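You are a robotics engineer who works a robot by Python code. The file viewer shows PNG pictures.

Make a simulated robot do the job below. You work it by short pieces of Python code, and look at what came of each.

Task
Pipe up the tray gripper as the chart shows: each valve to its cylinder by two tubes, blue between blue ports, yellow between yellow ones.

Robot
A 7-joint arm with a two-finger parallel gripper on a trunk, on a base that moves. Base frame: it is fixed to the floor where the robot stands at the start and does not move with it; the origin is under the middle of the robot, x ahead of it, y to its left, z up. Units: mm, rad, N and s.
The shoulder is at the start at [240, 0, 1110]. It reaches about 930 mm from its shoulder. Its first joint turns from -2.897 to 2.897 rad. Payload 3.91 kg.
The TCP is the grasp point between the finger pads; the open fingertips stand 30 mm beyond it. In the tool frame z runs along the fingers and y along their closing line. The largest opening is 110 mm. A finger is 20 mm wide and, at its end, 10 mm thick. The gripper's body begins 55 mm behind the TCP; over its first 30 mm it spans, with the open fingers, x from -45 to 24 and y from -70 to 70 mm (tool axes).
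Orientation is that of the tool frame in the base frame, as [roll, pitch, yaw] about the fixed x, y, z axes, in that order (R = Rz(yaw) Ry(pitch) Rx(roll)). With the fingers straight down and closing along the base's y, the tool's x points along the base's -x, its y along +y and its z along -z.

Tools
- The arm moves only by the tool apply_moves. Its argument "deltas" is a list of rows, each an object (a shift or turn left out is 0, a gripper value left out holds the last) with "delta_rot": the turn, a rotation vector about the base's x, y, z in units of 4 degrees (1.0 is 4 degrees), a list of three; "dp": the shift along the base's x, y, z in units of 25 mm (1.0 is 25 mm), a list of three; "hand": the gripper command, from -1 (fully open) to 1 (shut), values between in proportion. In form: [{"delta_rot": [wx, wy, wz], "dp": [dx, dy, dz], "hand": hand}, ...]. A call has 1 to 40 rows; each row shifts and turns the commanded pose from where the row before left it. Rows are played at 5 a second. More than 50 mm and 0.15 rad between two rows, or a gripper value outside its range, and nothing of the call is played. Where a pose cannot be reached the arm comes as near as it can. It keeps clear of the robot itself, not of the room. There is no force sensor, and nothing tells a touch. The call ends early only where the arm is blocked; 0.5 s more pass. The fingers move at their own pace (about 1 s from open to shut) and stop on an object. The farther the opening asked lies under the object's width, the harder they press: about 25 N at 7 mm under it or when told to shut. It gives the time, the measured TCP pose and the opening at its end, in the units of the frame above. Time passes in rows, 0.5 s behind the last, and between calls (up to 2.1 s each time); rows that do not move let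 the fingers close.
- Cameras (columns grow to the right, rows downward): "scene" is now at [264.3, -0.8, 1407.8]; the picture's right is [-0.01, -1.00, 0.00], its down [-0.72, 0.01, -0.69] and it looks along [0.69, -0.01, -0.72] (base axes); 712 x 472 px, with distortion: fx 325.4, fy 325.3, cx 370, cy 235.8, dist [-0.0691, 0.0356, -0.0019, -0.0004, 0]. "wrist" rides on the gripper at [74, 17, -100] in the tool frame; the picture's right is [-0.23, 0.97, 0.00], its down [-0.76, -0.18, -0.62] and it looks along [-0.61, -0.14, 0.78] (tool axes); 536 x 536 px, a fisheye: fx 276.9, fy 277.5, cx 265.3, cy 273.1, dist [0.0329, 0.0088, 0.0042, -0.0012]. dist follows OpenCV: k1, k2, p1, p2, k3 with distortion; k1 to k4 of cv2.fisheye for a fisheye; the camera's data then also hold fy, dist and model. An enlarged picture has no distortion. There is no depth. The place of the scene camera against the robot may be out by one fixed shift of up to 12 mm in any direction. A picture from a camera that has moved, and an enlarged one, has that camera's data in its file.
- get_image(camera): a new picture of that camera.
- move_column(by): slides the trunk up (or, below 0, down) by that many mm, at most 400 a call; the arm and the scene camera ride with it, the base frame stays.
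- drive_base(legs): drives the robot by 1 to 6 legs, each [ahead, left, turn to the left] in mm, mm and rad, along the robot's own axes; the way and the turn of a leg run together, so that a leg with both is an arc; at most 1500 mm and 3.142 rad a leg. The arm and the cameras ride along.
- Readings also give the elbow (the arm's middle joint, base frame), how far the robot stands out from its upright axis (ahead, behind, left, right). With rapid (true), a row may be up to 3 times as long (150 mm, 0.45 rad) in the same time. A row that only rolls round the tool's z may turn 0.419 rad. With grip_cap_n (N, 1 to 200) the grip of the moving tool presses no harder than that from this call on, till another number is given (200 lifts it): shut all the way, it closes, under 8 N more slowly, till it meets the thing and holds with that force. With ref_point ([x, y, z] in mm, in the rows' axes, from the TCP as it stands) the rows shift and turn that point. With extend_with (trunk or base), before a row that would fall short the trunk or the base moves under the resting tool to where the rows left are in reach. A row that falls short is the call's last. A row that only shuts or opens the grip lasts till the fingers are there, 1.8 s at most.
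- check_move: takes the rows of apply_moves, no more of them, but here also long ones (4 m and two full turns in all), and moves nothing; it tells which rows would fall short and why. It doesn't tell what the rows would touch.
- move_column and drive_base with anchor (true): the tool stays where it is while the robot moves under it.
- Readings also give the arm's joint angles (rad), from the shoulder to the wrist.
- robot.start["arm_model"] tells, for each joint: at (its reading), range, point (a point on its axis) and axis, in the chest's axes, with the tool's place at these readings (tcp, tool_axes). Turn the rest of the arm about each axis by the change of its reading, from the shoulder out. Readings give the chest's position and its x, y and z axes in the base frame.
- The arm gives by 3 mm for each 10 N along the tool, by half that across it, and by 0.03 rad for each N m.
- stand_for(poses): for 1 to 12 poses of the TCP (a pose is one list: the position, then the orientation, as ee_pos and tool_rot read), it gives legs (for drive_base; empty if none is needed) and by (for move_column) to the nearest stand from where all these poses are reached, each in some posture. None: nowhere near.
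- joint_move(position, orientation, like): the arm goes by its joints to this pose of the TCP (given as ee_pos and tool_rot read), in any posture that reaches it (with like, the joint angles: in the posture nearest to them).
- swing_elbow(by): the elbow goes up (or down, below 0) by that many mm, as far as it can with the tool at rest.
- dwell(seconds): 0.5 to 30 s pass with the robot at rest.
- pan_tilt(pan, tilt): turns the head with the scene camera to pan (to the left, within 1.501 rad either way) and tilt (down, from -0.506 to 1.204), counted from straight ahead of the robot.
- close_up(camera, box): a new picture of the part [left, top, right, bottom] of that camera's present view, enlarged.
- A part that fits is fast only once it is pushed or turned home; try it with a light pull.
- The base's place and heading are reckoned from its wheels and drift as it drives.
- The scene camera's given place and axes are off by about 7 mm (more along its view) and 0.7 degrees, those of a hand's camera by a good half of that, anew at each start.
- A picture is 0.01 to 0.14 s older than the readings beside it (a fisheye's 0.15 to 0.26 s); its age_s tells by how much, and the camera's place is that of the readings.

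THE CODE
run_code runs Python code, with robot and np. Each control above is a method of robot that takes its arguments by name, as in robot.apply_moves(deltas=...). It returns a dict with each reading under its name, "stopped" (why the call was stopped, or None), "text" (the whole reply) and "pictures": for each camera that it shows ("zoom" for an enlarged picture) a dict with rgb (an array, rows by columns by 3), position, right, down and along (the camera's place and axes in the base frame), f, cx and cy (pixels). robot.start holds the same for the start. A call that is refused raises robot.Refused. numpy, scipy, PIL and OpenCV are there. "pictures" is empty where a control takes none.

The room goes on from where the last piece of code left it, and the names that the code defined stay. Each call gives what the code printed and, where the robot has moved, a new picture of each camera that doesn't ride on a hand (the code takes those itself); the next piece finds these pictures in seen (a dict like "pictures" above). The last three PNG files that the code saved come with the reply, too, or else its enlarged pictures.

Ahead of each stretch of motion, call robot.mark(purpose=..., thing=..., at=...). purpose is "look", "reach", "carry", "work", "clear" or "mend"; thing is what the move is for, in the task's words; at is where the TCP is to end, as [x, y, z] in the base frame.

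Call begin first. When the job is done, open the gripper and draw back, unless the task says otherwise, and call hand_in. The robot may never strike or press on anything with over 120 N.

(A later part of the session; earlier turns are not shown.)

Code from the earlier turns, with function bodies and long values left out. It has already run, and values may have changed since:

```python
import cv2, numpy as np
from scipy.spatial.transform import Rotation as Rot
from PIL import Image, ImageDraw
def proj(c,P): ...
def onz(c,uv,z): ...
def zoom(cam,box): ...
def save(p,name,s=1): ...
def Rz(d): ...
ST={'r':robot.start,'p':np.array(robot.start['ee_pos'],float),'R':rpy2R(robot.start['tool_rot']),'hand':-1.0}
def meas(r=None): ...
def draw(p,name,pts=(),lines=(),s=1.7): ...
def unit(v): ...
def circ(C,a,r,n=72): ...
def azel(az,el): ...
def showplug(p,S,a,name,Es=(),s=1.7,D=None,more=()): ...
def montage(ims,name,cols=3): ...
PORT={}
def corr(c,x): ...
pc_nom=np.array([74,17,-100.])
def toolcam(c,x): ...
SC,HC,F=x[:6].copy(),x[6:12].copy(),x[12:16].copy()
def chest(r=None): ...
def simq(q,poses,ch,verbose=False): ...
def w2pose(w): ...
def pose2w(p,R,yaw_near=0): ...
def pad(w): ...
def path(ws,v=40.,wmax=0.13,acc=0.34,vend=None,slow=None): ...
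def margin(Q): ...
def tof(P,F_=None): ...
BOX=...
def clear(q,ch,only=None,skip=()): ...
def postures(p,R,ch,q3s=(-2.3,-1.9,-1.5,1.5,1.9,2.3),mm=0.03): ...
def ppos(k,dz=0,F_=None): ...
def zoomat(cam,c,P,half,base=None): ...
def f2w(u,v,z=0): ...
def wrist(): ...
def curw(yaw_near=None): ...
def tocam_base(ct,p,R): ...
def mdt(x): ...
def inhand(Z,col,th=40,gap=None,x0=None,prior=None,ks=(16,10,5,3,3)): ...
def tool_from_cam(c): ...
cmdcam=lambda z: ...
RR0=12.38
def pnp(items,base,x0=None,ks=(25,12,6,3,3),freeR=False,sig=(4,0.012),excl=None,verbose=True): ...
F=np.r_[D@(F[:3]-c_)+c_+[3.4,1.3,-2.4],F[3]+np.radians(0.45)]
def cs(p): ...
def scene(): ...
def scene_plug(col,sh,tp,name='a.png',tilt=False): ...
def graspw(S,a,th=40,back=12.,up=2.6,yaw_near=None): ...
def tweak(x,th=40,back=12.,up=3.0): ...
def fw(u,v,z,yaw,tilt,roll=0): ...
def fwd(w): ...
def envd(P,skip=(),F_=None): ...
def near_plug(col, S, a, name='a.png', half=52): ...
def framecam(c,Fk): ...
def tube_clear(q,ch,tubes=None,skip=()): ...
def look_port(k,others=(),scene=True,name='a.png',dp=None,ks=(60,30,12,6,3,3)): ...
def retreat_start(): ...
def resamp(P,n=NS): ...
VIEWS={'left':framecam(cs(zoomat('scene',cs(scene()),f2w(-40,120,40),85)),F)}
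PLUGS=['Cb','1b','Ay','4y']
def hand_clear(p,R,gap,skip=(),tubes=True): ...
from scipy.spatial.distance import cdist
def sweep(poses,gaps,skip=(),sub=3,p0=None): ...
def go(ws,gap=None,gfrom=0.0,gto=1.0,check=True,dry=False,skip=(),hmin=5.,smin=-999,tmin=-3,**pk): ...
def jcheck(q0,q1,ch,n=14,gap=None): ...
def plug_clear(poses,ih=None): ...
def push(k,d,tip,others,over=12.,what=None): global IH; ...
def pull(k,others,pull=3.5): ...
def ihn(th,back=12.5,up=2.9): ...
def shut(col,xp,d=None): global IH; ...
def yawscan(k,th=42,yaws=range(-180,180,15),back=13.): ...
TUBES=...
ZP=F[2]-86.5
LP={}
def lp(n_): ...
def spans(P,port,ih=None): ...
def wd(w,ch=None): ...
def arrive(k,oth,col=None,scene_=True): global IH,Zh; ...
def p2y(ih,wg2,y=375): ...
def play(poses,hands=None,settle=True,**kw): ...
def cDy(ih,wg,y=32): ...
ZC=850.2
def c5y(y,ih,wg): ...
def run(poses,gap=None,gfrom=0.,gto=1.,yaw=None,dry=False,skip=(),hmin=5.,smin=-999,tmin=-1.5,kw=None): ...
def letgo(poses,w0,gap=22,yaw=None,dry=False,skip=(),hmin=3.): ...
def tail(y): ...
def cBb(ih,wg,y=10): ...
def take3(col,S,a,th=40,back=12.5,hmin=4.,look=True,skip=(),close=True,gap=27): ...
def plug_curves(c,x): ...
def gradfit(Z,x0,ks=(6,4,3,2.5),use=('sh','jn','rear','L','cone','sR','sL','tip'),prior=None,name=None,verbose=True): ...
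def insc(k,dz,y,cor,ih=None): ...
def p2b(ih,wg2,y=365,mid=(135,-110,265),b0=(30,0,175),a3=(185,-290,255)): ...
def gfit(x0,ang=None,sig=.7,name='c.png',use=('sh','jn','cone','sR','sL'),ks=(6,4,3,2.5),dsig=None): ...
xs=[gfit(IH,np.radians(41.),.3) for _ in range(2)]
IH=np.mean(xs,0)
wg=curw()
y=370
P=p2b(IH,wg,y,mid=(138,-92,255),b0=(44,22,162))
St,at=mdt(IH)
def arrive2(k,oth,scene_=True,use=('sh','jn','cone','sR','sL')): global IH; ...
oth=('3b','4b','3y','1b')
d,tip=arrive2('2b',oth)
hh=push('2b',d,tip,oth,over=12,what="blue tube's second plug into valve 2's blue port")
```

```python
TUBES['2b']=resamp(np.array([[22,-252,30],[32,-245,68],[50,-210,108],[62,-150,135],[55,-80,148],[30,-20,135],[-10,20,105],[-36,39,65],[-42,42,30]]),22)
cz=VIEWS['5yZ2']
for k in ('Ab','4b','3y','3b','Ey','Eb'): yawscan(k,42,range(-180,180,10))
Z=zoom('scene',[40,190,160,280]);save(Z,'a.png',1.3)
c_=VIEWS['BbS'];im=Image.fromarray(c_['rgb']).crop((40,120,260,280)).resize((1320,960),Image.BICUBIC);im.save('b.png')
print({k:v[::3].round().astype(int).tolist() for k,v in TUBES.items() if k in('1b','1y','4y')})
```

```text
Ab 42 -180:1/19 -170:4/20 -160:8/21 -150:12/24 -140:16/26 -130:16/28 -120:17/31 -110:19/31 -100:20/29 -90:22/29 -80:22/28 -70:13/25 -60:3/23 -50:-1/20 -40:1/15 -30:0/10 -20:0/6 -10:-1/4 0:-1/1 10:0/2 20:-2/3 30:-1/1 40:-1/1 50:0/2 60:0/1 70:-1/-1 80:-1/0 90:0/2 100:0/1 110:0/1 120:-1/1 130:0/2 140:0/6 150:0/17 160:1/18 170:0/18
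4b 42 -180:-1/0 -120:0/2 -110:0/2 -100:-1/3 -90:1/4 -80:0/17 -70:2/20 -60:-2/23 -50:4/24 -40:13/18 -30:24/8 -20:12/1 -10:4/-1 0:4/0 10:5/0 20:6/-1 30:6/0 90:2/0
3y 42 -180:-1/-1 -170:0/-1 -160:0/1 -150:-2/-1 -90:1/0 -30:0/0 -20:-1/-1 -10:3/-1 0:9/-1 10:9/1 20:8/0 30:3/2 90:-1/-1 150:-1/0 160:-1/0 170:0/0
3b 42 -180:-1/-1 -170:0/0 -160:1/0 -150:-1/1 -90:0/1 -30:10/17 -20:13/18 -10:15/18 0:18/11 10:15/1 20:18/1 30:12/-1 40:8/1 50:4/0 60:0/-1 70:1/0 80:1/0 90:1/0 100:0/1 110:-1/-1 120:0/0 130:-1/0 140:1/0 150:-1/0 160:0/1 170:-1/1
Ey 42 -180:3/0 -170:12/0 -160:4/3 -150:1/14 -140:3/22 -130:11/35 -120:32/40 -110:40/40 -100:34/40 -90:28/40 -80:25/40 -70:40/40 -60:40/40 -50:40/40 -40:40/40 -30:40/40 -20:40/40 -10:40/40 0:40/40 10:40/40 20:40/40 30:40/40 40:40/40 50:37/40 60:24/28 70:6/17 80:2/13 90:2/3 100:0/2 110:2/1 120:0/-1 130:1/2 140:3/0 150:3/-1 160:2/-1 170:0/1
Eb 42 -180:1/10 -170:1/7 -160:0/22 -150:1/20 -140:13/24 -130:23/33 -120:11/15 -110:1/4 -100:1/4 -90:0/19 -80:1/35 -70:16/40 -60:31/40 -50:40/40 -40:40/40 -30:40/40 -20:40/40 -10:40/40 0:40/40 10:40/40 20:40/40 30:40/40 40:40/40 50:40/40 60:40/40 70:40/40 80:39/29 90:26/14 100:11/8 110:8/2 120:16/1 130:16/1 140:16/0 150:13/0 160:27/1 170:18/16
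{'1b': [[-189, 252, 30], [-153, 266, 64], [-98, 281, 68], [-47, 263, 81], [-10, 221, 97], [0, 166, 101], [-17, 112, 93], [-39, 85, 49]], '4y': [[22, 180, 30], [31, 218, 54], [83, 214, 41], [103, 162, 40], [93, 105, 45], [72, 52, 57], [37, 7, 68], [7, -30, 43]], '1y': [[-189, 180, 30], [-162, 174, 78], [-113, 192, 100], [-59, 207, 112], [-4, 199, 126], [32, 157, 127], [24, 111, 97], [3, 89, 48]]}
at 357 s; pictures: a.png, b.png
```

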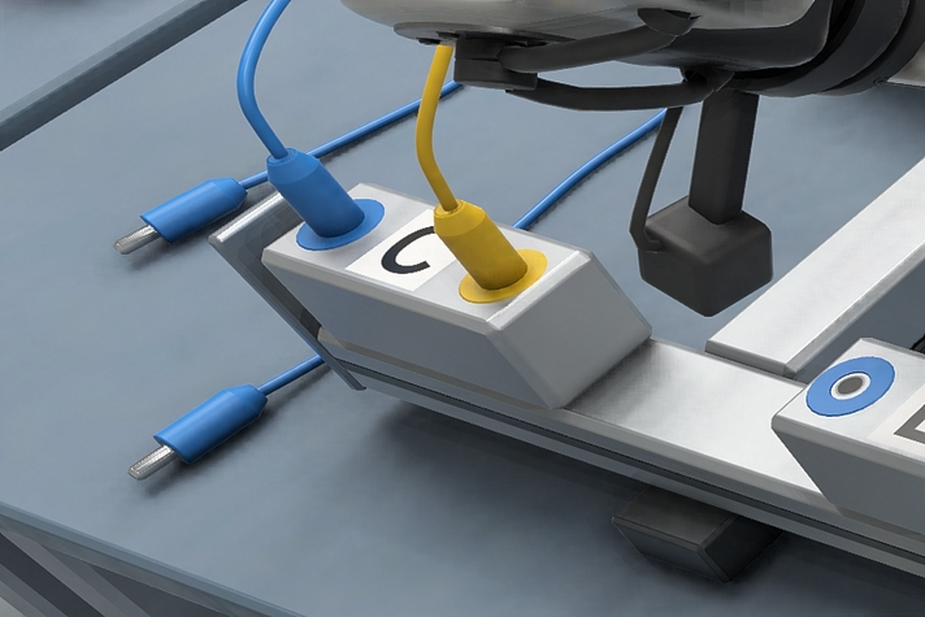

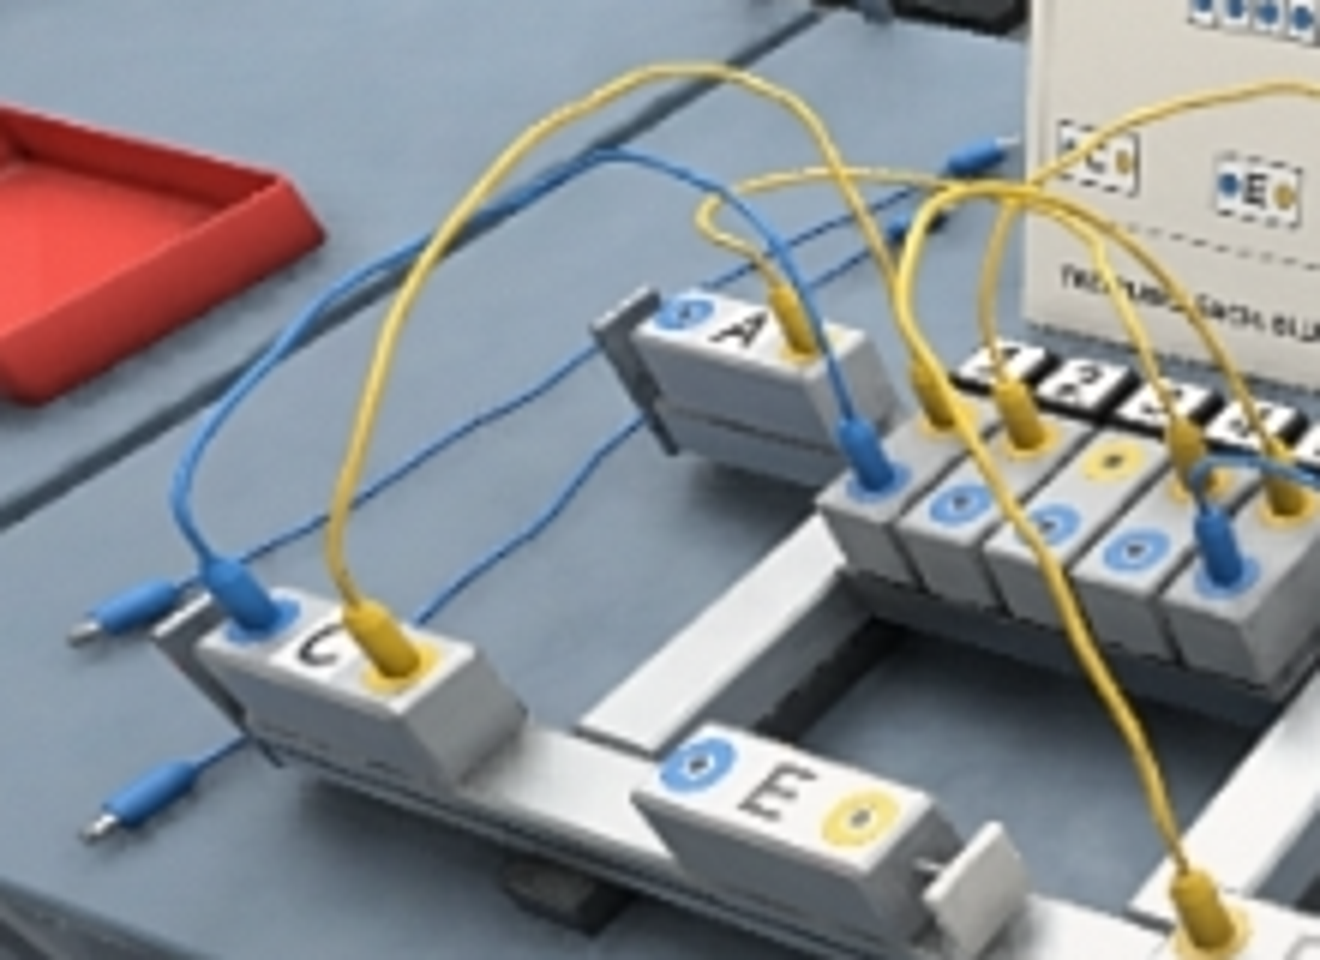

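```python
cz=cs(Z);S_=scene();c0=cs(S_)
def zp(px,s=1.3,c=None): return proj(c0,onz(c or cz,np.array(px)/s,ZP))
S1,a1=scene_plug('b',zp((158,233)),zp((116,249)),name='a.png');S2_,a2_=scene_plug('b',zp((172,450)),zp((132,472)),name='c.png')
LP['L1n']=(tof(S1),np.degrees(np.arctan2(a1[1],a1[0])-F[3]));LP['L2n']=(tof(S2_),np.degrees(np.arctan2(a2_[1],a2_[0])-F[3]));print(LP['L1n'],LP['L2n'])
cz2=VIEWS['5yZ2'];print('far',[onz(cz2,(np.array(p)-[818,0])/1.15,-86.5).round() for p in ((1088,79),(1062,85),(1060,114),(1030,123))])
cb=VIEWS['BbS'];pk=lambda L:np.array([onz(cb,np.array(p)/6+[40,120],-91).round() for p in L])[:,:2].tolist()
print('L1',pk([(190,585),(330,515),(460,430),(590,350),(720,275),(830,220),(945,172)]));print('L2',pk([(200,770),(420,620),(540,530),(600,455),(790,300),(885,240)]))
print(LP['YR3n'],LP['YR3f'])
```

```text
plug [689.311 386.408 853.604] az 172.7 el 0.0 e 0.34 frame [-168.  454.  -86.]
plug [624.273 267.067 853.604] az 171.6 el 0.0 e 0.63 frame [-245.  343.  -86.]
(array([-167.832,  454.389,  -86.5  ]), np.float64(166.47795328465907)) (array([-245.337,  342.742,  -86.5  ]), np.float64(165.46904235249718))
far [array([295., 338., -86.]), array([275., 356., -86.]), array([227., 319., -86.]), array([203., 336., -86.])]
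L1 [[-134.0, 449.0], [-76.0, 431.0], [-6.0, 427.0], [68.0, 418.0], [144.0, 405.0], [208.0, 386.0], [270.0, 358.0]]
L2 [[-214.0, 337.0], [-115.0, 328.0], [-50.0, 326.0], [3.0, 343.0], [138.0, 350.0], [202.0, 341.0]]
(array([-192.631, -314.117,  -86.5  ]), np.float64(-181.77147581027654)) (array([ 289.113, -330.08 ,  -86.5  ]), np.float64(-1.5017486982360582))
at 357 s; pictures: a.png, c.png
```

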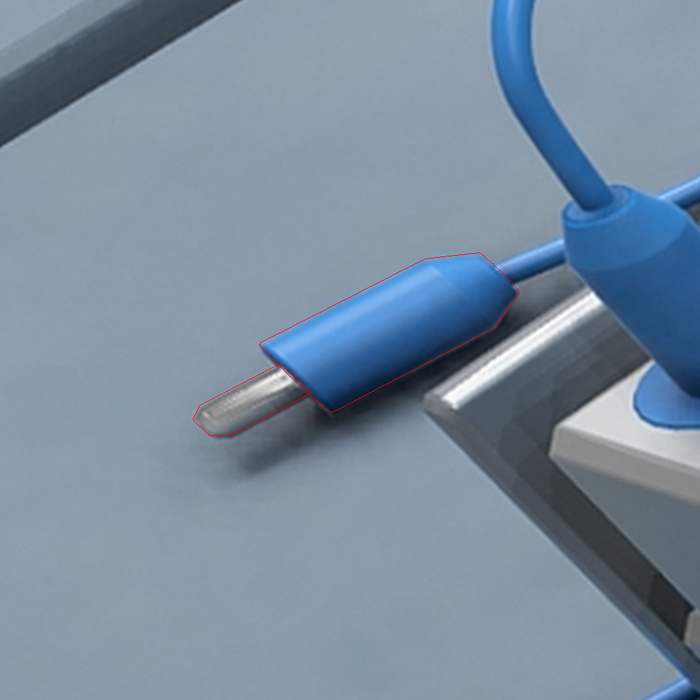

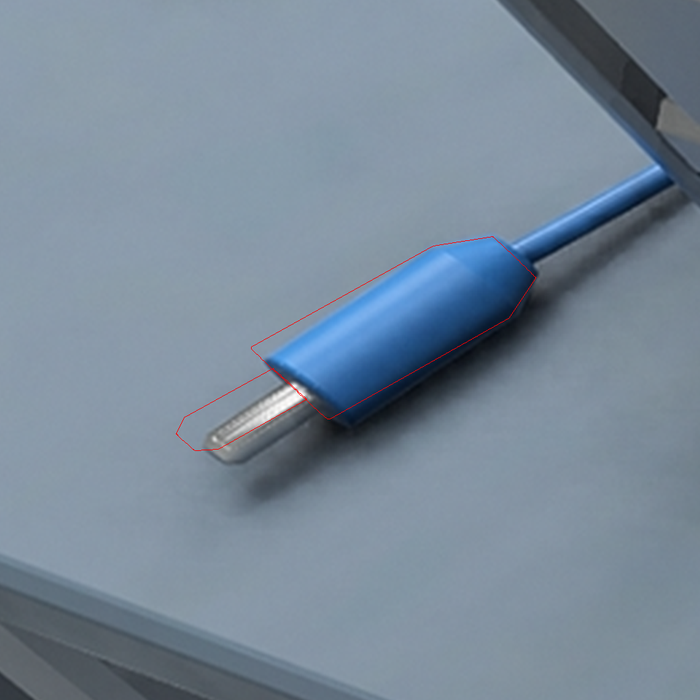

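```python
S_=scene();cb=VIEWS['BbS'];print([onz(cb,p,-91).round()[:2].tolist() for p in ((320,308),(336,284),(357,262),(375,242),(386,225),(388,205))])
Zs=VIEWS['5yZ2']
def flange_pts(p,R):
    a=np.linspace(0,2*np.pi,20,endpoint=False);return np.vstack([np.c_[r*np.cos(a),r*np.sin(a),np.full(20,z)] for z,r in((-105,40),(-125,40),(-150,42),(-175,45),(-200,48))])@R.T+p
def flange_clear(w):
    X=flange_pts(*w2pose(pad(w)));D,ks=envd(X);b=(round(D.min()),ks[D.min(0).argmin()]);Y=tof(X)
    for k in PLUGS:
        d=np.c_[np.hypot(*(Y[:,:2]-np.array(PORT[k],float)).T)-7,Y[:,2]-31];b=min(b,(round(np.linalg.norm(np.maximum(d,0),axis=1).min()),k))
    return b
for rad in (140,160):
  for ang in (-110,-95,-80,-65,-50,-35,-20):
    p=np.array(PORT['Db'])+rad*np.array([np.cos(np.radians(ang)),np.sin(np.radians(ang))]);o=[]
    for th_ in (42,48,54):
        for da in (0,15):
            w=graspw(f2w(*p,-86.5),azel(np.radians(ang+da)+F[3],0),th_,12.5,2.9,yaw_near=90);h=hand_clear(*w2pose(w),24);o.append('%d/%d/%d'%(h[0][0],flange_clear(w)[0],h[2][0]))
    print(rad,ang,p.round(),' '.join(o))
```

```text
[[-155.0, -317.0], [-87.0, -324.0], [-14.0, -345.0], [61.0, -364.0], [127.0, -372.0], [204.0, -353.0]]
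140 -110 [-237. -383.] -14/-14/24 -14/-8/33 -14/-7/29 -14/-5/32 -14/0/33 -8/5/33
140 -95 [-201. -391.] -13/-14/14 -15/-7/26 -14/-7/17 -14/-4/26 -14/0/24 -13/4/25
140 -80 [-164. -390.] -13/-14/3 -14/-7/17 -14/-7/4 -14/-1/18 -14/0/11 -13/4/18
140 -65 [-129. -379.] -14/-14/1 -14/-7/9 -14/-7/2 -13/-4/8 -14/0/1 -13/3/9
140 -50 [ -99. -359.] -14/-14/1 -14/-7/2 -14/-8/2 -13/-7/2 -14/0/2 -13/3/0
140 -35 [ -74. -332.] -14/-14/1 -14/-8/2 -13/-10/1 -14/-8/2 -11/0/3 -11/3/2
140 -20 [ -57. -300.] -14/-14/1 -14/-10/3 -13/-11/2 -14/-8/4 -11/0/2 -10/3/4
160 -110 [-243. -402.] -14/-10/44 -12/-8/46 -13/-8/46 -3/-1/47 -7/3/48 -2/8/47
160 -95 [-203. -411.] -13/-9/32 -12/-8/37 -12/-8/36 -9/-3/37 -6/3/38 -8/5/40
160 -80 [-161. -409.] -14/-9/17 -12/-12/28 -13/-8/23 -13/-5/27 -6/3/27 -6/4/29
160 -65 [-121. -397.] -14/-11/4 -13/-13/17 -13/-8/10 -13/-7/17 -5/3/18 -8/4/17
160 -50 [ -86. -374.] -13/-10/2 -14/-12/5 -13/-7/1 -11/-7/5 -4/4/7 -4/4/5
160 -35 [ -58. -344.] -12/-10/2 -14/-11/0 -9/-5/1 -10/-7/1 -4/5/3 -3/4/1
160 -20 [ -38. -307.] -11/-10/2 -9/-8/0 -5/0/2 -3/-1/0 1/5/0 3/6/0
at 357 s; pictures: none, as the robot has not moved
```

```python
w_,zt=retreat_start();print(fwd(w_))
Sy,ay=lp('YR3n');th=42;ih=ihn(th)
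wpy=fw(-136,-316,-15,-10,-48)
for end in ((-190,20,165,5,30),(-215,-10,190,0,20),(-230,-30,200,0,15)):
    wr=[w_,w_+np.r_[-20*zt+[0,0,16],0,0,0],fw(-115,32,110,8,38),fw(*end)];Pr=path(wr,v=38,slow=(1,0,.45))
    Q=letgo(Pr,w_,20,yaw=end[3],skip=('2b','valves'),dry=True)
    for q3 in (-1.7,-2.0):
        qT=[q0 for q0 in postures(*w2pose(wpy),chest(),(q3,),0.03) if q0[5]>0]
        if qT: print(qT[0].round(2),jcheck(Q[-1],qT[0],chest(),gap=20))
```

```text
[-45.5  39.6  12.6  10.   41.3   0.3]
rows 12 | sim err 0.1 marg [2.67 0.19 0.67 1.21 0.84 0.31 1.55] end [-0.2   1.97 -1.65  1.36 -1.68  1.7  -1.37] 
  hand (16.9, 'tip', 'plug 1b', 0) (27.8, 'tip', 'plug 2b', 0) table 99.9 tubes (23, 'tip', '1b', 0) (20, 'tip', '2b', 0) | arm 94 ('flange', 'E') tubes (22, 'finger', '1b') | every row is in reach
[ 0.76  1.52 -1.7   1.54 -0.81  1.67 -1.84] {'dev': 54, 'sink': 0, 'tubes': (-22, 'body', '5y'), 'hand': ((27.3, 'tip', 'pD', 23), 68.3, (0, 'body', '5y', 7)), 'len': 416, 'arm': 60}
[ 0.68  1.79 -2.    1.54 -0.52  1.5  -2.06] {'dev': 47, 'sink': 0, 'tubes': (-23, 'body', '5y'), 'hand': ((26.9, 'tip', 'pD', 22), 69.5, (-1, 'body', '5y', 7)), 'len': 412, 'arm': 60}
rows 13 | sim err 0.1 marg [2.69 0.18 0.67 1.2  0.84 0.23 1.55] end [-0.14  1.98 -1.54  1.37 -1.51  1.78 -1.31] 
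  hand (16.9, 'tip', 'plug 1b', 0) (28.7, 'tip', 'plug 2b', 0) table 100.0 tubes (23, 'tip', '1b', 0) (20, 'tip', '2b', 0) | arm 94 ('flange', 'E') tubes (22, 'finger', '1b') | every row is in reach
[ 0.76  1.52 -1.7   1.54 -0.81  1.67 -1.84] {'dev': 48, 'sink': 0, 'tubes': (-12, 'body', '5y'), 'hand': ((27.3, 'tip', 'pD', 23), 69.5, (-1, 'finger', '5y', 7)), 'len': 408, 'arm': 60}
[ 0.68  1.79 -2.    1.54 -0.52  1.5  -2.06] {'dev': 41, 'sink': 0, 'tubes': (-18, 'body', '5y'), 'hand': ((25.8, 'tip', 'pD', 20), 69.5, (0, 'body', '5y', 8)), 'len': 403, 'arm': 60}
rows 13 | sim err 0.1 marg [2.7  0.18 0.67 1.14 0.84 0.21 1.55] end [-0.08  1.99 -1.48  1.42 -1.42  1.8  -1.28] 
  hand (17.0, 'tip', 'plug 1b', 0) (33.3, 'tip', 'plug 2b', 0) table 100.3 tubes (23, 'tip', '1b', 0) (23, 'tip', '2b', 0) | arm 95 ('flange', 'E') tubes (22, 'finger', '1b') | every row is in reach
[ 0.76  1.52 -1.7   1.54 -0.81  1.67 -1.84] {'dev': 44, 'sink': 0, 'tubes': (-7, 'body', '5y'), 'hand': ((27.3, 'tip', 'pD', 23), 69.5, (0, 'body', '5y', 8)), 'len': 400, 'arm': 60}
[ 0.68  1.79 -2.    1.54 -0.52  1.5  -2.06] {'dev': 37, 'sink': 0, 'tubes': (-10, 'body', '5y'), 'hand': ((24.6, 'tip', 'pD', 20), 69.5, (-1, 'body', '5y', 12)), 'len': 396, 'arm': 60}
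at 357 s; pictures: scene
```

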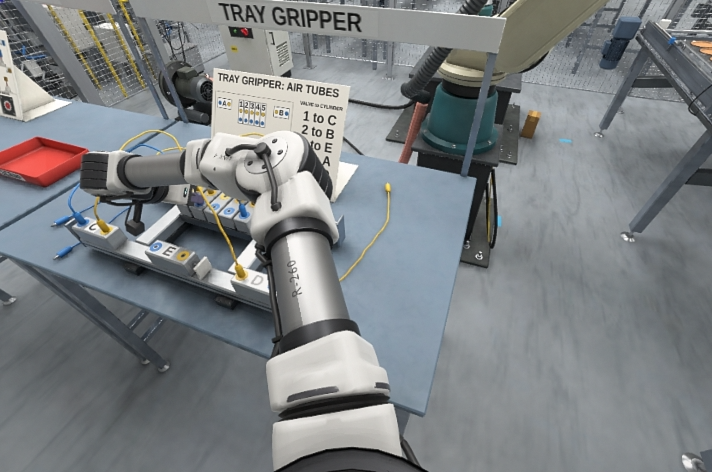

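```python
wr=[w_,w_+np.r_[-20*zt+[0,0,16],0,0,0],fw(-115,32,100,8,39),fw(-205,5,140,5,33)];Pr=path(wr,v=38,slow=(1,0,.45))
Q=letgo(Pr,w_,20,yaw=5,skip=('2b','valves'),dry=True)
wsr=[fw(-255,-130,145,2,15),fw(-235,-290,125,-4,-15),fw(-155,-322,50,-10,-42),wpy];P=path([wr[-1]]+wsr,v=44,slow=(1,1,.5));Q2,E=simq(Q[-1],P,chest())
print(len(P),E.max(),margin(Q2).min(0).round(2),Q2[-1].round(2),sweep(P,26,p0=Pr[-1]),min(tube_clear(q_,chest()) for q_ in Q2),min(clear(q_,chest(),'arm') for q_ in Q2))
robot.mark(purpose='clear',thing="blue plug in valve 2's blue port",at=[float(v) for v in Pr[-1][0]])
r=letgo(Pr,w_,20,yaw=5,skip=('2b','valves'))
W=wrist();S_=scene();VIEWS['2bW']=framecam(cmdcam(W),F);VIEWS['2bS']=framecam(cs(S_),F)
montage([draw(VIEWS[v],None,lines=[proj(VIEWS[v],TUBES[k]) for k in TUBES],s=1.5) for v in('2bW',)],'a.png',1)
```

```text
rows 12 | sim err 0.1 marg [2.69 0.2  0.67 1.06 0.84 0.31 1.55] end [-0.17  1.96 -1.67  1.5  -1.72  1.69 -1.26] 
  hand (16.9, 'tip', 'plug 1b', 0) (28.1, 'tip', 'plug 2b', 0) table 100.0 tubes (23, 'tip', '1b', 0) (20, 'tip', '2b', 0) | arm 94 ('flange', 'E') tubes (22, 'finger', '1b') | every row is in reach
17 0.05563084073163111 [2.05 0.19 0.91 0.47 1.16 0.15 1.31] [ 0.76  1.29 -1.46  1.54 -1.03  1.86 -1.69] ((26.1, 'tip', 'pD', 15), 69.6, (30, 'tip', '5b', 15)) (32, 'finger', '5b') (np.float64(60.493756554718516), 'flange', 'pB')
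rows 12 | sim err 0.1 marg [2.69 0.2  0.67 1.06 0.84 0.31 1.55] end [-0.17  1.96 -1.67  1.5  -1.72  1.69 -1.26] 
  hand (16.9, 'tip', 'plug 1b', 0) (28.1, 'tip', 'plug 2b', 0) table 100.0 tubes (23, 'tip', '1b', 0) (20, 'tip', '2b', 0) | arm 94 ('flange', 'E') tubes (22, 'finger', '1b') | every row is in reach
t 360.4 pos [685.7, -68.6, 1106.2] rot [-3.137, 0.577, -2.939] gap 20.4 q [-0.168, 1.96, -1.667, 1.503, -1.723, 1.696, -1.262] elbow [729.1, -417.7, 1287.5] chest [388.3, -686.4, 1152.7] stopped None
   err [ 1.    -1.061  0.936]
at 360 s; pictures: scene, a.png
```

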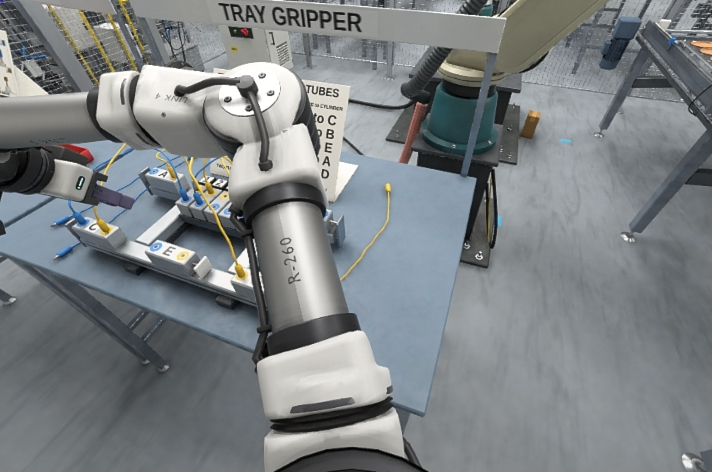

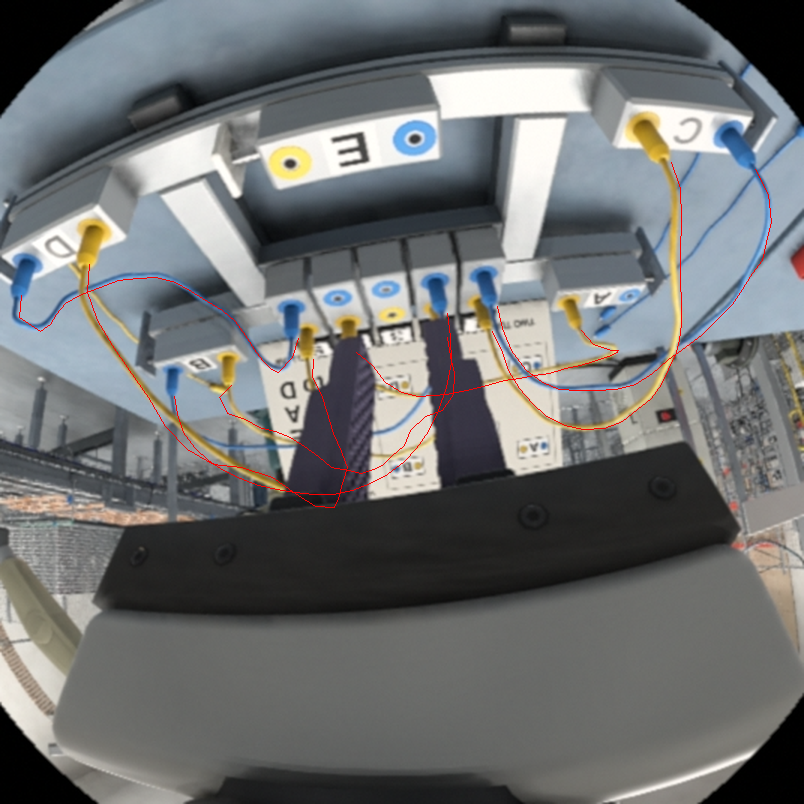

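```python
P=path([curw()]+wsr,v=44,slow=(1,1,.5))
robot.mark(purpose='reach',thing="last yellow tube's first plug (for cylinder E)",at=[float(v) for v in w2pose(graspw(Sy,ay,42))[0]])
r=run(P,gap=26,gfrom=.3,yaw=-10)
S2,a2=near_plug('y',Sy,ay,name='c.png',half=70);W=wrist();save(W,'a.png',1.5)
S_=scene();VIEWS['yS']=framecam(cs(S_),F)
```

```text
rows 17 | sim err 0.1 marg [2.05 0.19 0.92 0.47 1.16 0.14 1.31] end [ 0.76  1.28 -1.45  1.54 -1.03  1.86 -1.69] 
  hand (26.1, 'tip', 'pD', 15) table 69.6 tubes (30, 'tip', '5b', 15) | arm 60 ('flange', 'pB') tubes (32, 'finger', '5b') | every row is in reach
t 364.2 pos [825.2, -376.0, 946.4] rot [3.136, -0.837, 3.083] gap 26.3 q [0.773, 1.354, -1.532, 1.553, -0.963, 1.792, -1.735] elbow [826.2, -713.7, 1082.9] chest [389.0, -685.4, 1155.2] stopped None
   err [-0.924  1.565  1.222] [ 0.211 -0.057  0.226]
plug [ 750.912 -383.019  850.475] az 179.4 el -0.2 e 0.07 n 148 frame [-189. -317.  -90.]
at 364 s; pictures: scene, c.png, a.png
```

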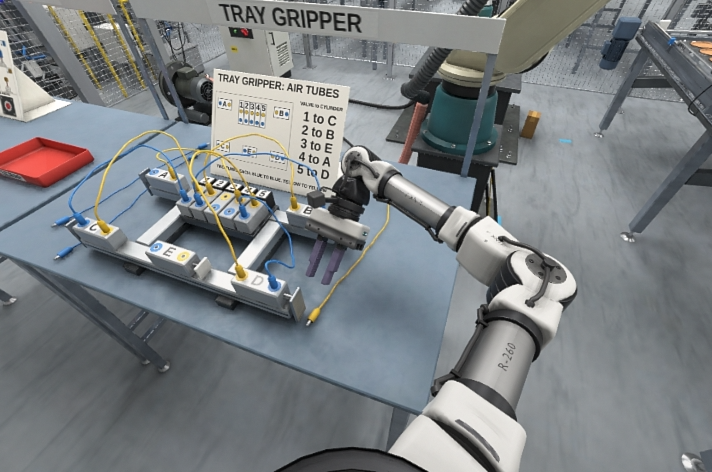

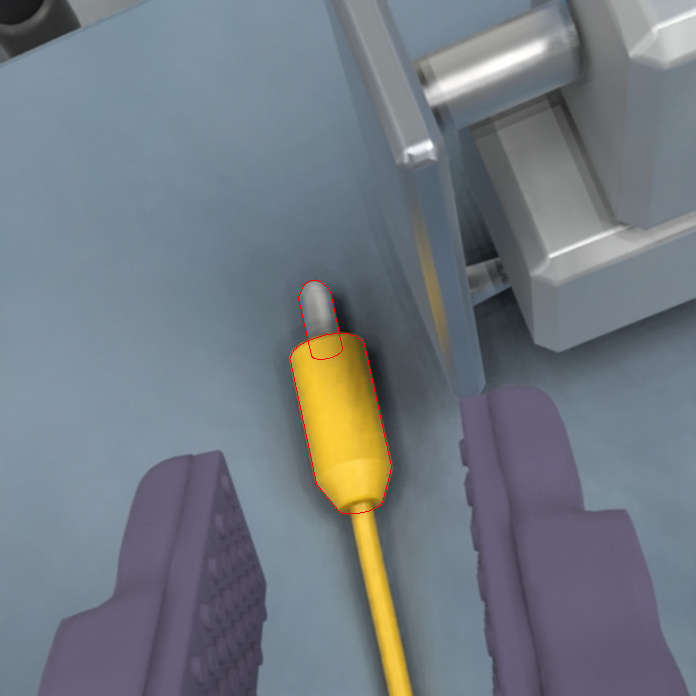

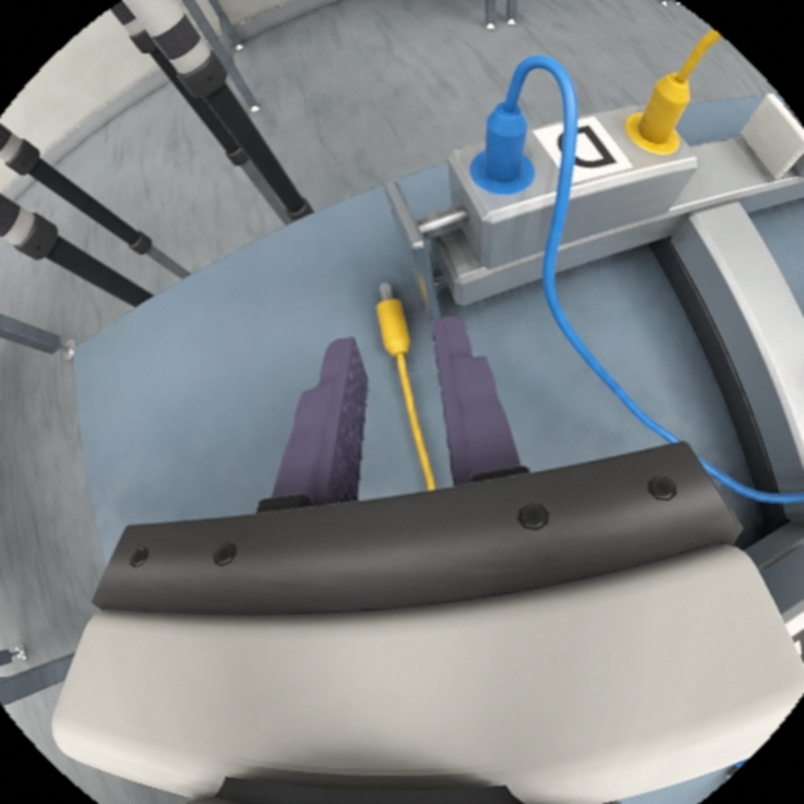

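```python
Z=zoom('wrist',[230,110,330,250]);c=cmdcam(Z);cf=framecam(c,F);print(Z['rgb'].shape)
b=BOX['pD'];L=[]
for v_ in (-296,-290):
    L.append(proj(cf,np.array([[b[0],v_,b[5]],[b[1],v_,b[5]],[b[1],v_,b[4]],[b[0],v_,b[4]],[b[0],v_,b[5]]],float)))
L.append(proj(cf,circ(np.r_[PORT['Db'],0],[0,0,1],RR0)))
draw(cf,'a.png',lines=L,s=2);print(cf['position'])
```

```text
(536, 536, 3)
[ -88.473 -307.153  124.817]
at 364 s; pictures: a.png
```

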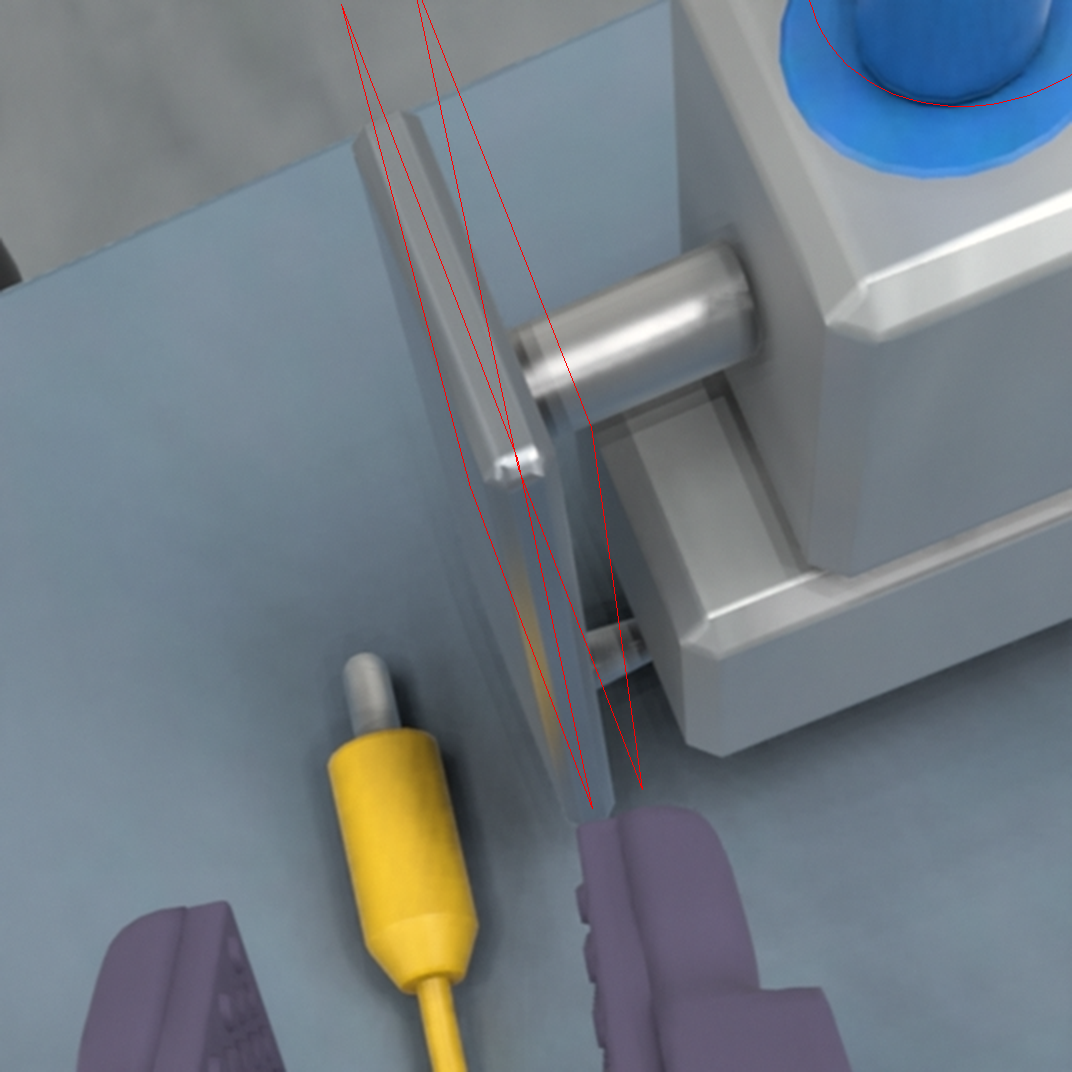

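```python
W=wrist();base=lambda z:tocam_base(toolcam(z,HC),ST['p'],ST['R']);cW=base(W);it=[(kk,zoomat('wrist',cW,ppos(kk),45)) for kk in ('Db','Dy')]
x,c0,Es=pnp(it,base,ks=(60,30,12,6,3,3));pt,Rt_=tool_from_cam(c0[0]);print('tool-commanded',Rz(-np.degrees(F[3]))@(pt-ST['p']),np.degrees(Rot.from_matrix(Rt_@ST['R'].T).as_rotvec()))
cf=framecam(corr(base(Z),x),F);L=[]
for v_ in (-296,-290): L.append(proj(cf,np.array([[b[0],v_,b[5]],[b[1],v_,b[5]],[b[1],v_,b[4]],[b[0],v_,b[4]],[b[0],v_,b[5]]],float)))
L.append(proj(cf,circ(np.r_[PORT['Db'],0],[0,0,1],RR0)));draw(cf,'a.png',lines=L,s=2)
print('plug',onz(cf,np.array([383,755])/2,-86.5),onz(cf,np.array([436,975])/2,-86.5))
S_=scene();its=[(k,zoomat('scene',cs(S_),ppos(k),39)) for k in ('Ey','Eb','3b','4b','Db','Bb','Ab')];xx=pnp(its,cs,ks=(8,4,3),sig=(3,0.001))[0]
```

```text
pnp [-0.795 -3.056 -2.435  0.006  0.009  0.011] [('Db', 87, 0.2), ('Dy', 89, 0.16)]
tool-commanded [-2.883  1.842  2.885] [ 0.439  0.102 -0.738]
plug [-192.231 -313.496  -86.5  ] [-162.863 -316.814  -86.5  ]
pnp [ 0.377  0.681 -1.007  0.001  0.    -0.   ] [('Ey', 104, 0.08), ('Eb', 101, 0.1), ('3b', 70, 0.1), ('4b', 87, 0.12), ('Db', 87, 0.16), ('Bb', 0, None), ('Ab', 74, 0.19)]
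at 364 s; pictures: a.png
```

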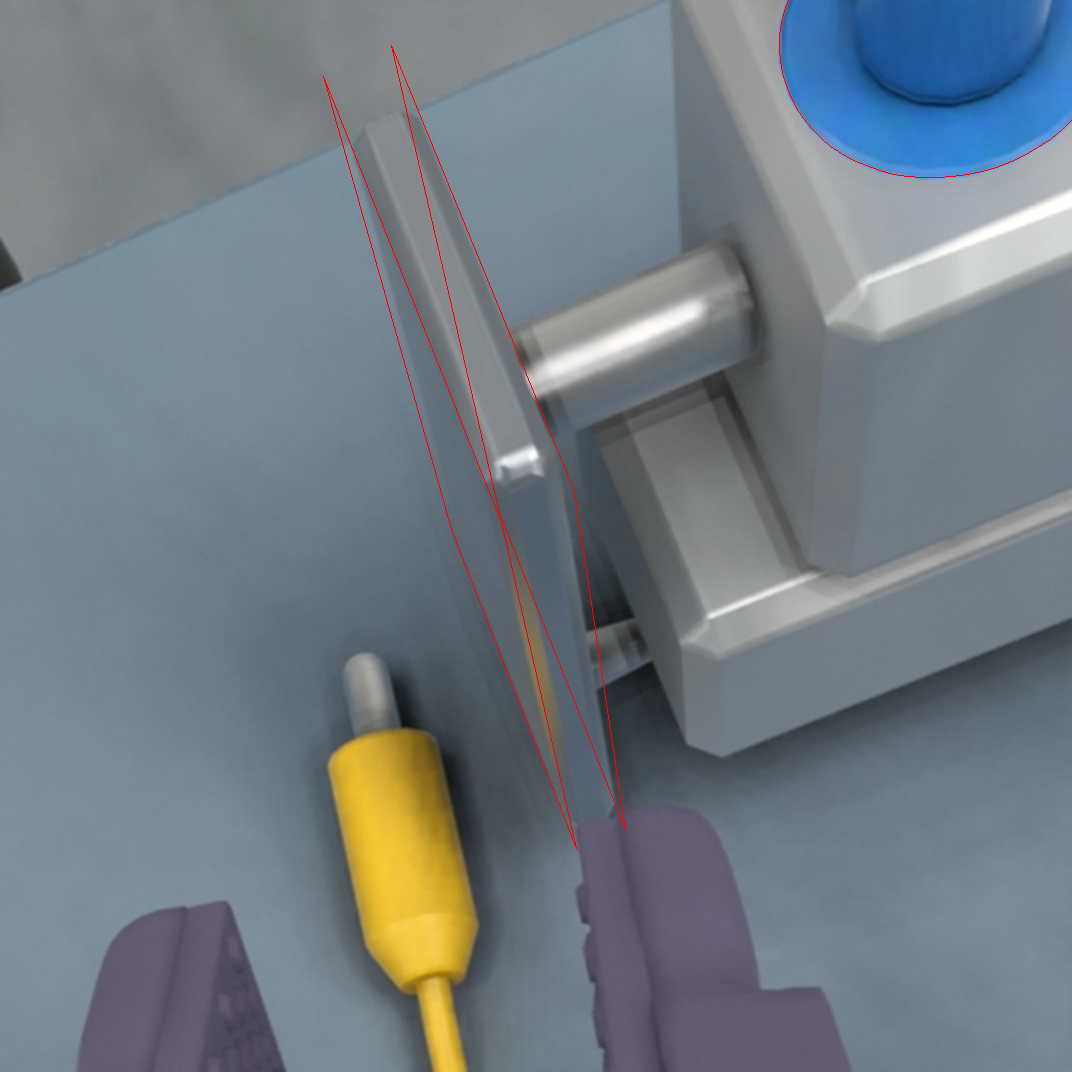

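```python
zc=ZC+10*np.cos(np.radians(42))-F[2]-.7*1.2+.8
ws=[fw(-142,-320,-60,-10,-48),fw(-146,-322,zc+1,-11,-48),fw(-147,-330,zc,-13,-48),fw(-149,-352,zc,-20,-48)];print(zc)
P=path([curw()]+ws,v=16,slow=(0,.8,.6));Q=run(P,yaw=-20,dry=True)
robot.mark(purpose='reach',thing="last yellow tube's first plug (swept clear of D's plate)",at=[float(v) for v in P[-1][0]])
r=run(P,yaw=-20,hmin=4,tmin=-3)
Z=zoom('wrist',[205,130,345,290]);save(Z,'a.png',1.5)
S3,a3=near_plug('y',f2w(-188,-322,-89),azel(np.radians(155)+F[3],0),name='c.png',half=60)
```

```text
-82.51233335262661
rows 10 | sim err 0.0 marg [1.9  0.81 0.93 0.91 1.8  0.21 1.21] end [ 0.96  1.25 -1.64  1.66 -1.07  1.66 -1.7 ] 
  hand (19.0, 'tip', 'pD', 5) table 2.1 tubes (31, 'finger', '5b', 0) | arm 24 ('flange', 'pB') tubes (32, 'finger', '5b') | every row is in reach
rows 10 | sim err 0.0 marg [1.9  0.81 0.93 0.91 1.8  0.21 1.21] end [ 0.96  1.25 -1.64  1.66 -1.07  1.66 -1.7 ] 
  hand (19.0, 'tip', 'pD', 5) table 2.1 tubes (31, 'finger', '5b', 0) | arm 24 ('flange', 'pB') tubes (32, 'finger', '5b') | every row is in reach
t 366.5 pos [815.7, -417.8, 877.3] rot [3.139, -0.837, 2.903] gap 26.3 q [0.96, 1.26, -1.648, 1.66, -1.061, 1.649, -1.707] elbow [800.3, -774.7, 1039.0] chest [389.5, -686.6, 1155.1] stopped None
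   err [-0.779  0.795 -0.365] [ 0.086 -0.066  0.04 ]
plug [ 751.564 -389.614  853.964] az 163.8 el -0.9 e 0.11 n 244 frame [-189. -324.  -86.]
at 367 s; pictures: scene, a.png, c.png
```

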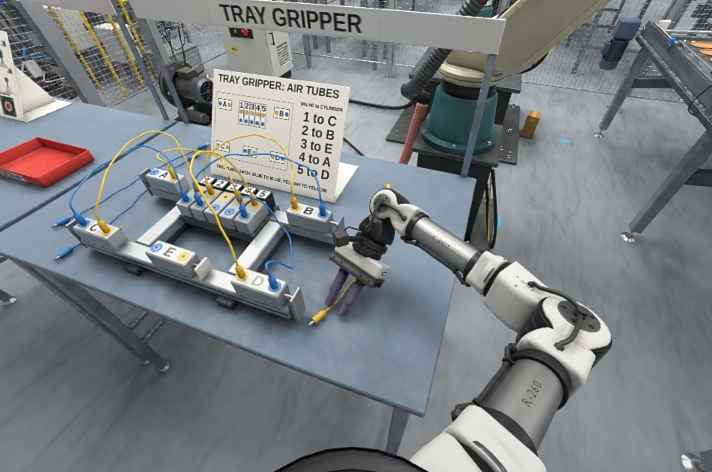

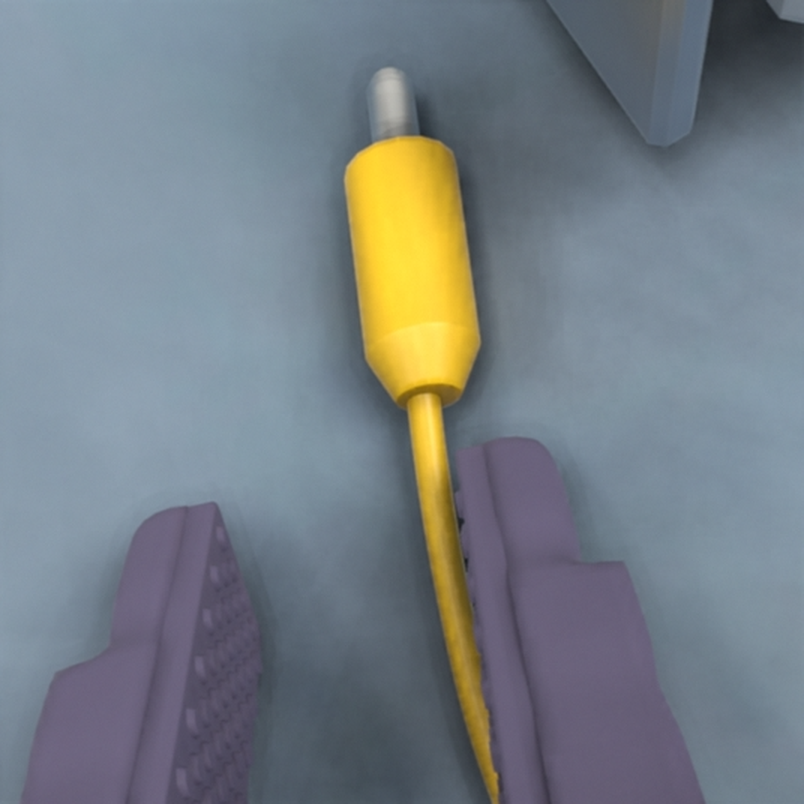

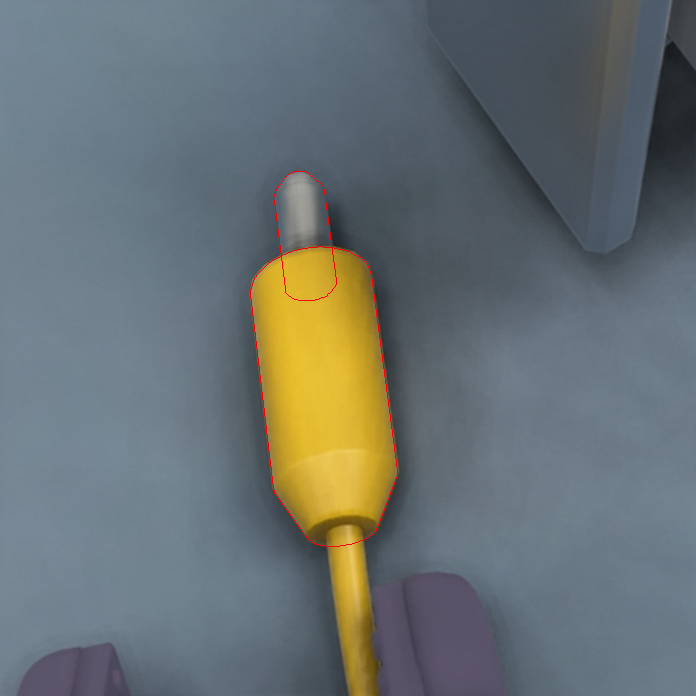

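```python
th=42;af=unit(a3*[1,1,0]);n_=np.array([-af[1],af[0],0]);wg=graspw(S3,af,th,12.5,3.0);wg[:3]+=2*n_;wg[2]=ZC+10*np.cos(np.radians(th))+.3;print(fwd(wg))
w1=wg.copy();w1[:3]-=33*af;w1[2]+=1.2;w2=wg.copy();w2[:3]-=12*af;w2[2]+=1.2
robot.mark(purpose='reach',thing="last yellow tube's first plug (for cylinder E)",at=[float(v) for v in w2pose(wg)[0]])
r=go([w1,w2,wg],v=11,hmin=4)
Z=zoom('wrist',[210,180,320,290]);x,E,c=inhand(Z,'y',th=th,ks=(30,18,10,5,3,3),prior=lambda x:np.array([(x[3]-np.radians(th))/np.radians(.25)]));showplug(c,*mdt(x),'a.png',s=1.3)
print(meas(ST['r'])[0][2]-30*np.sin(np.radians(th))-10*np.cos(np.radians(th)),tweak(x,th,12.5,2.7))
```

```text
[-178.7 -330.4  -82.2  -22.4  -48.     0. ]
rows 7 | sim err 0.1 marg [1.89 0.91 0.9  0.8  1.79 0.36 1.31] end [ 0.97  1.24 -1.66  1.76 -1.07  1.57 -1.6 ] 
  hand (10.6, 'tip', 'pD', 6) table 2.2 tubes (40, 'body', '5b', 6) | arm 63 ('flange', 'pB') tubes (40, 'body', '5b') | every row is in reach
t 368.5 pos [784.0, -400.4, 879.4] rot [3.141, -0.836, 2.862] gap 26.3 q [0.97, 1.239, -1.662, 1.763, -1.077, 1.569, -1.6] elbow [793.3, -776.1, 1037.4] chest [389.6, -686.6, 1155.1] stopped None
   err [-0.412  0.86   1.395] [-0.006 -0.103  0.187]
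in hand: shoulder [ 6.447  2.325 42.274] angle 41.86 side -1.11 | tips 13.4 behind shoulder, axis 3.4 below tips, y at grip 2.67 e 0.17 308
851.8946335544603 [-0.159  2.832 -0.692]
at 369 s; pictures: scene, a.png
```

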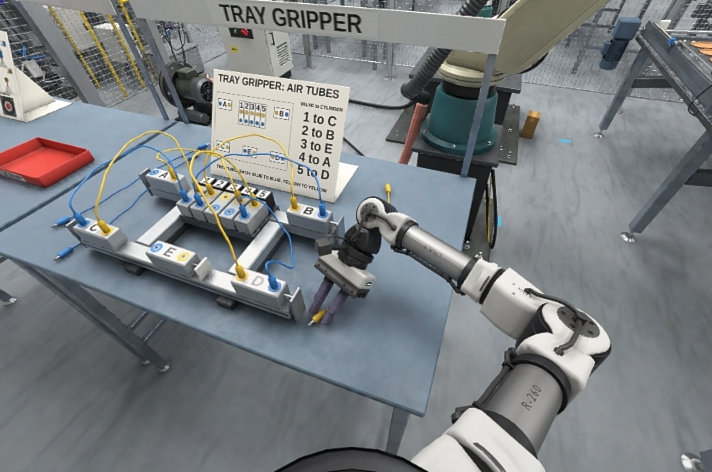

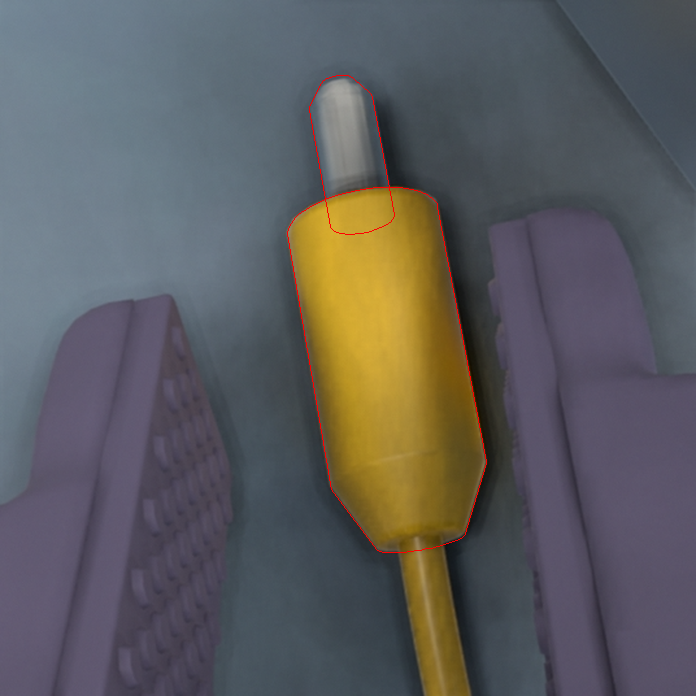

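```python
x=shut('y',x,1.0*af+np.array([0,0,-1.1]));IH=gfit(IH,np.radians(42),.4,dsig=.5)
for rad in (200,225):
  for ang in (-80,-70,-60,-50,-40,-33):
    p=np.array(PORT['Dy'])+rad*np.array([np.cos(np.radians(ang)),np.sin(np.radians(ang))]);o=[]
    for th_ in (44,55):
        for da in (-15,0,15):
            w=graspw(f2w(*p,-86.5),azel(np.radians(ang+da)+F[3],0),th_,12.5,2.9,yaw_near=90);h=hand_clear(*w2pose(w),24);o.append('%d/%d'%(h[0][0],flange_clear(w)[0]))
    print(rad,ang,p.round(),' '.join(o))
```

```text
t 369.4 pos [782.9, -400.5, 878.1] rot [3.141, -0.836, 2.862] gap 12.5 q [0.974, 1.239, -1.665, 1.766, -1.079, 1.567, -1.6] elbow [793.7, -777.9, 1034.2] chest [389.5, -686.6, 1155.1] stopped None
in hand: shoulder [ 4.995  0.232 40.085] angle 41.47 side 1.30 | tips 10.9 behind shoulder, axis 2.9 below tips, y at grip -0.18 e 0.45 110
grad: shoulder [ 5.392  0.193 39.647] angle 42.1 side 1.2 | behind 10.8 below 2.5 y -0.19 tip [14.447  0.481 49.656] {'sh': (24, -0.0), 'jn': (12, -0.0), 'cone': (8, 0.1), 'sR': (10, -0.1), 'sL': (10, 0.1)}
200 -80 [-154. -377.] -14/-5 -15/-17 -16/-14 -12/6 -13/0 -12/0
200 -70 [-120. -368.] -15/2 -15/-14 -15/-17 -12/14 -11/0 -13/0
200 -60 [ -89. -353.] -3/14 -14/-6 -14/-10 0/25 -4/7 -12/1
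200 -50 [ -60. -333.] 7/17 -10/0 -12/-10 14/36 2/18 -5/6
200 -40 [ -35. -308.] 18/17 1/2 -4/-4 17/46 16/27 7/11
200 -33 [ -21. -289.] 9/17 12/2 7/0 9/46 14/34 19/18
225 -80 [-150. -401.] -14/-4 -14/-9 -14/-7 1/10 -9/5 -9/5
225 -70 [-112. -391.] -9/8 -11/-9 -13/-13 2/20 -9/7 -6/5
225 -60 [ -76. -374.] 5/24 -5/0 -12/-9 11/35 6/16 -2/6
225 -50 [ -44. -352.] 18/31 1/9 -2/-1 12/50 17/29 8/18
225 -40 [ -16. -324.] 7/31 10/12 14/0 -1/46 11/41 14/29
225 -33 [   0. -302.] -5/31 -1/12 0/0 -7/43 -2/47 0/34
at 369 s; pictures: scene, b.png, c.png
```

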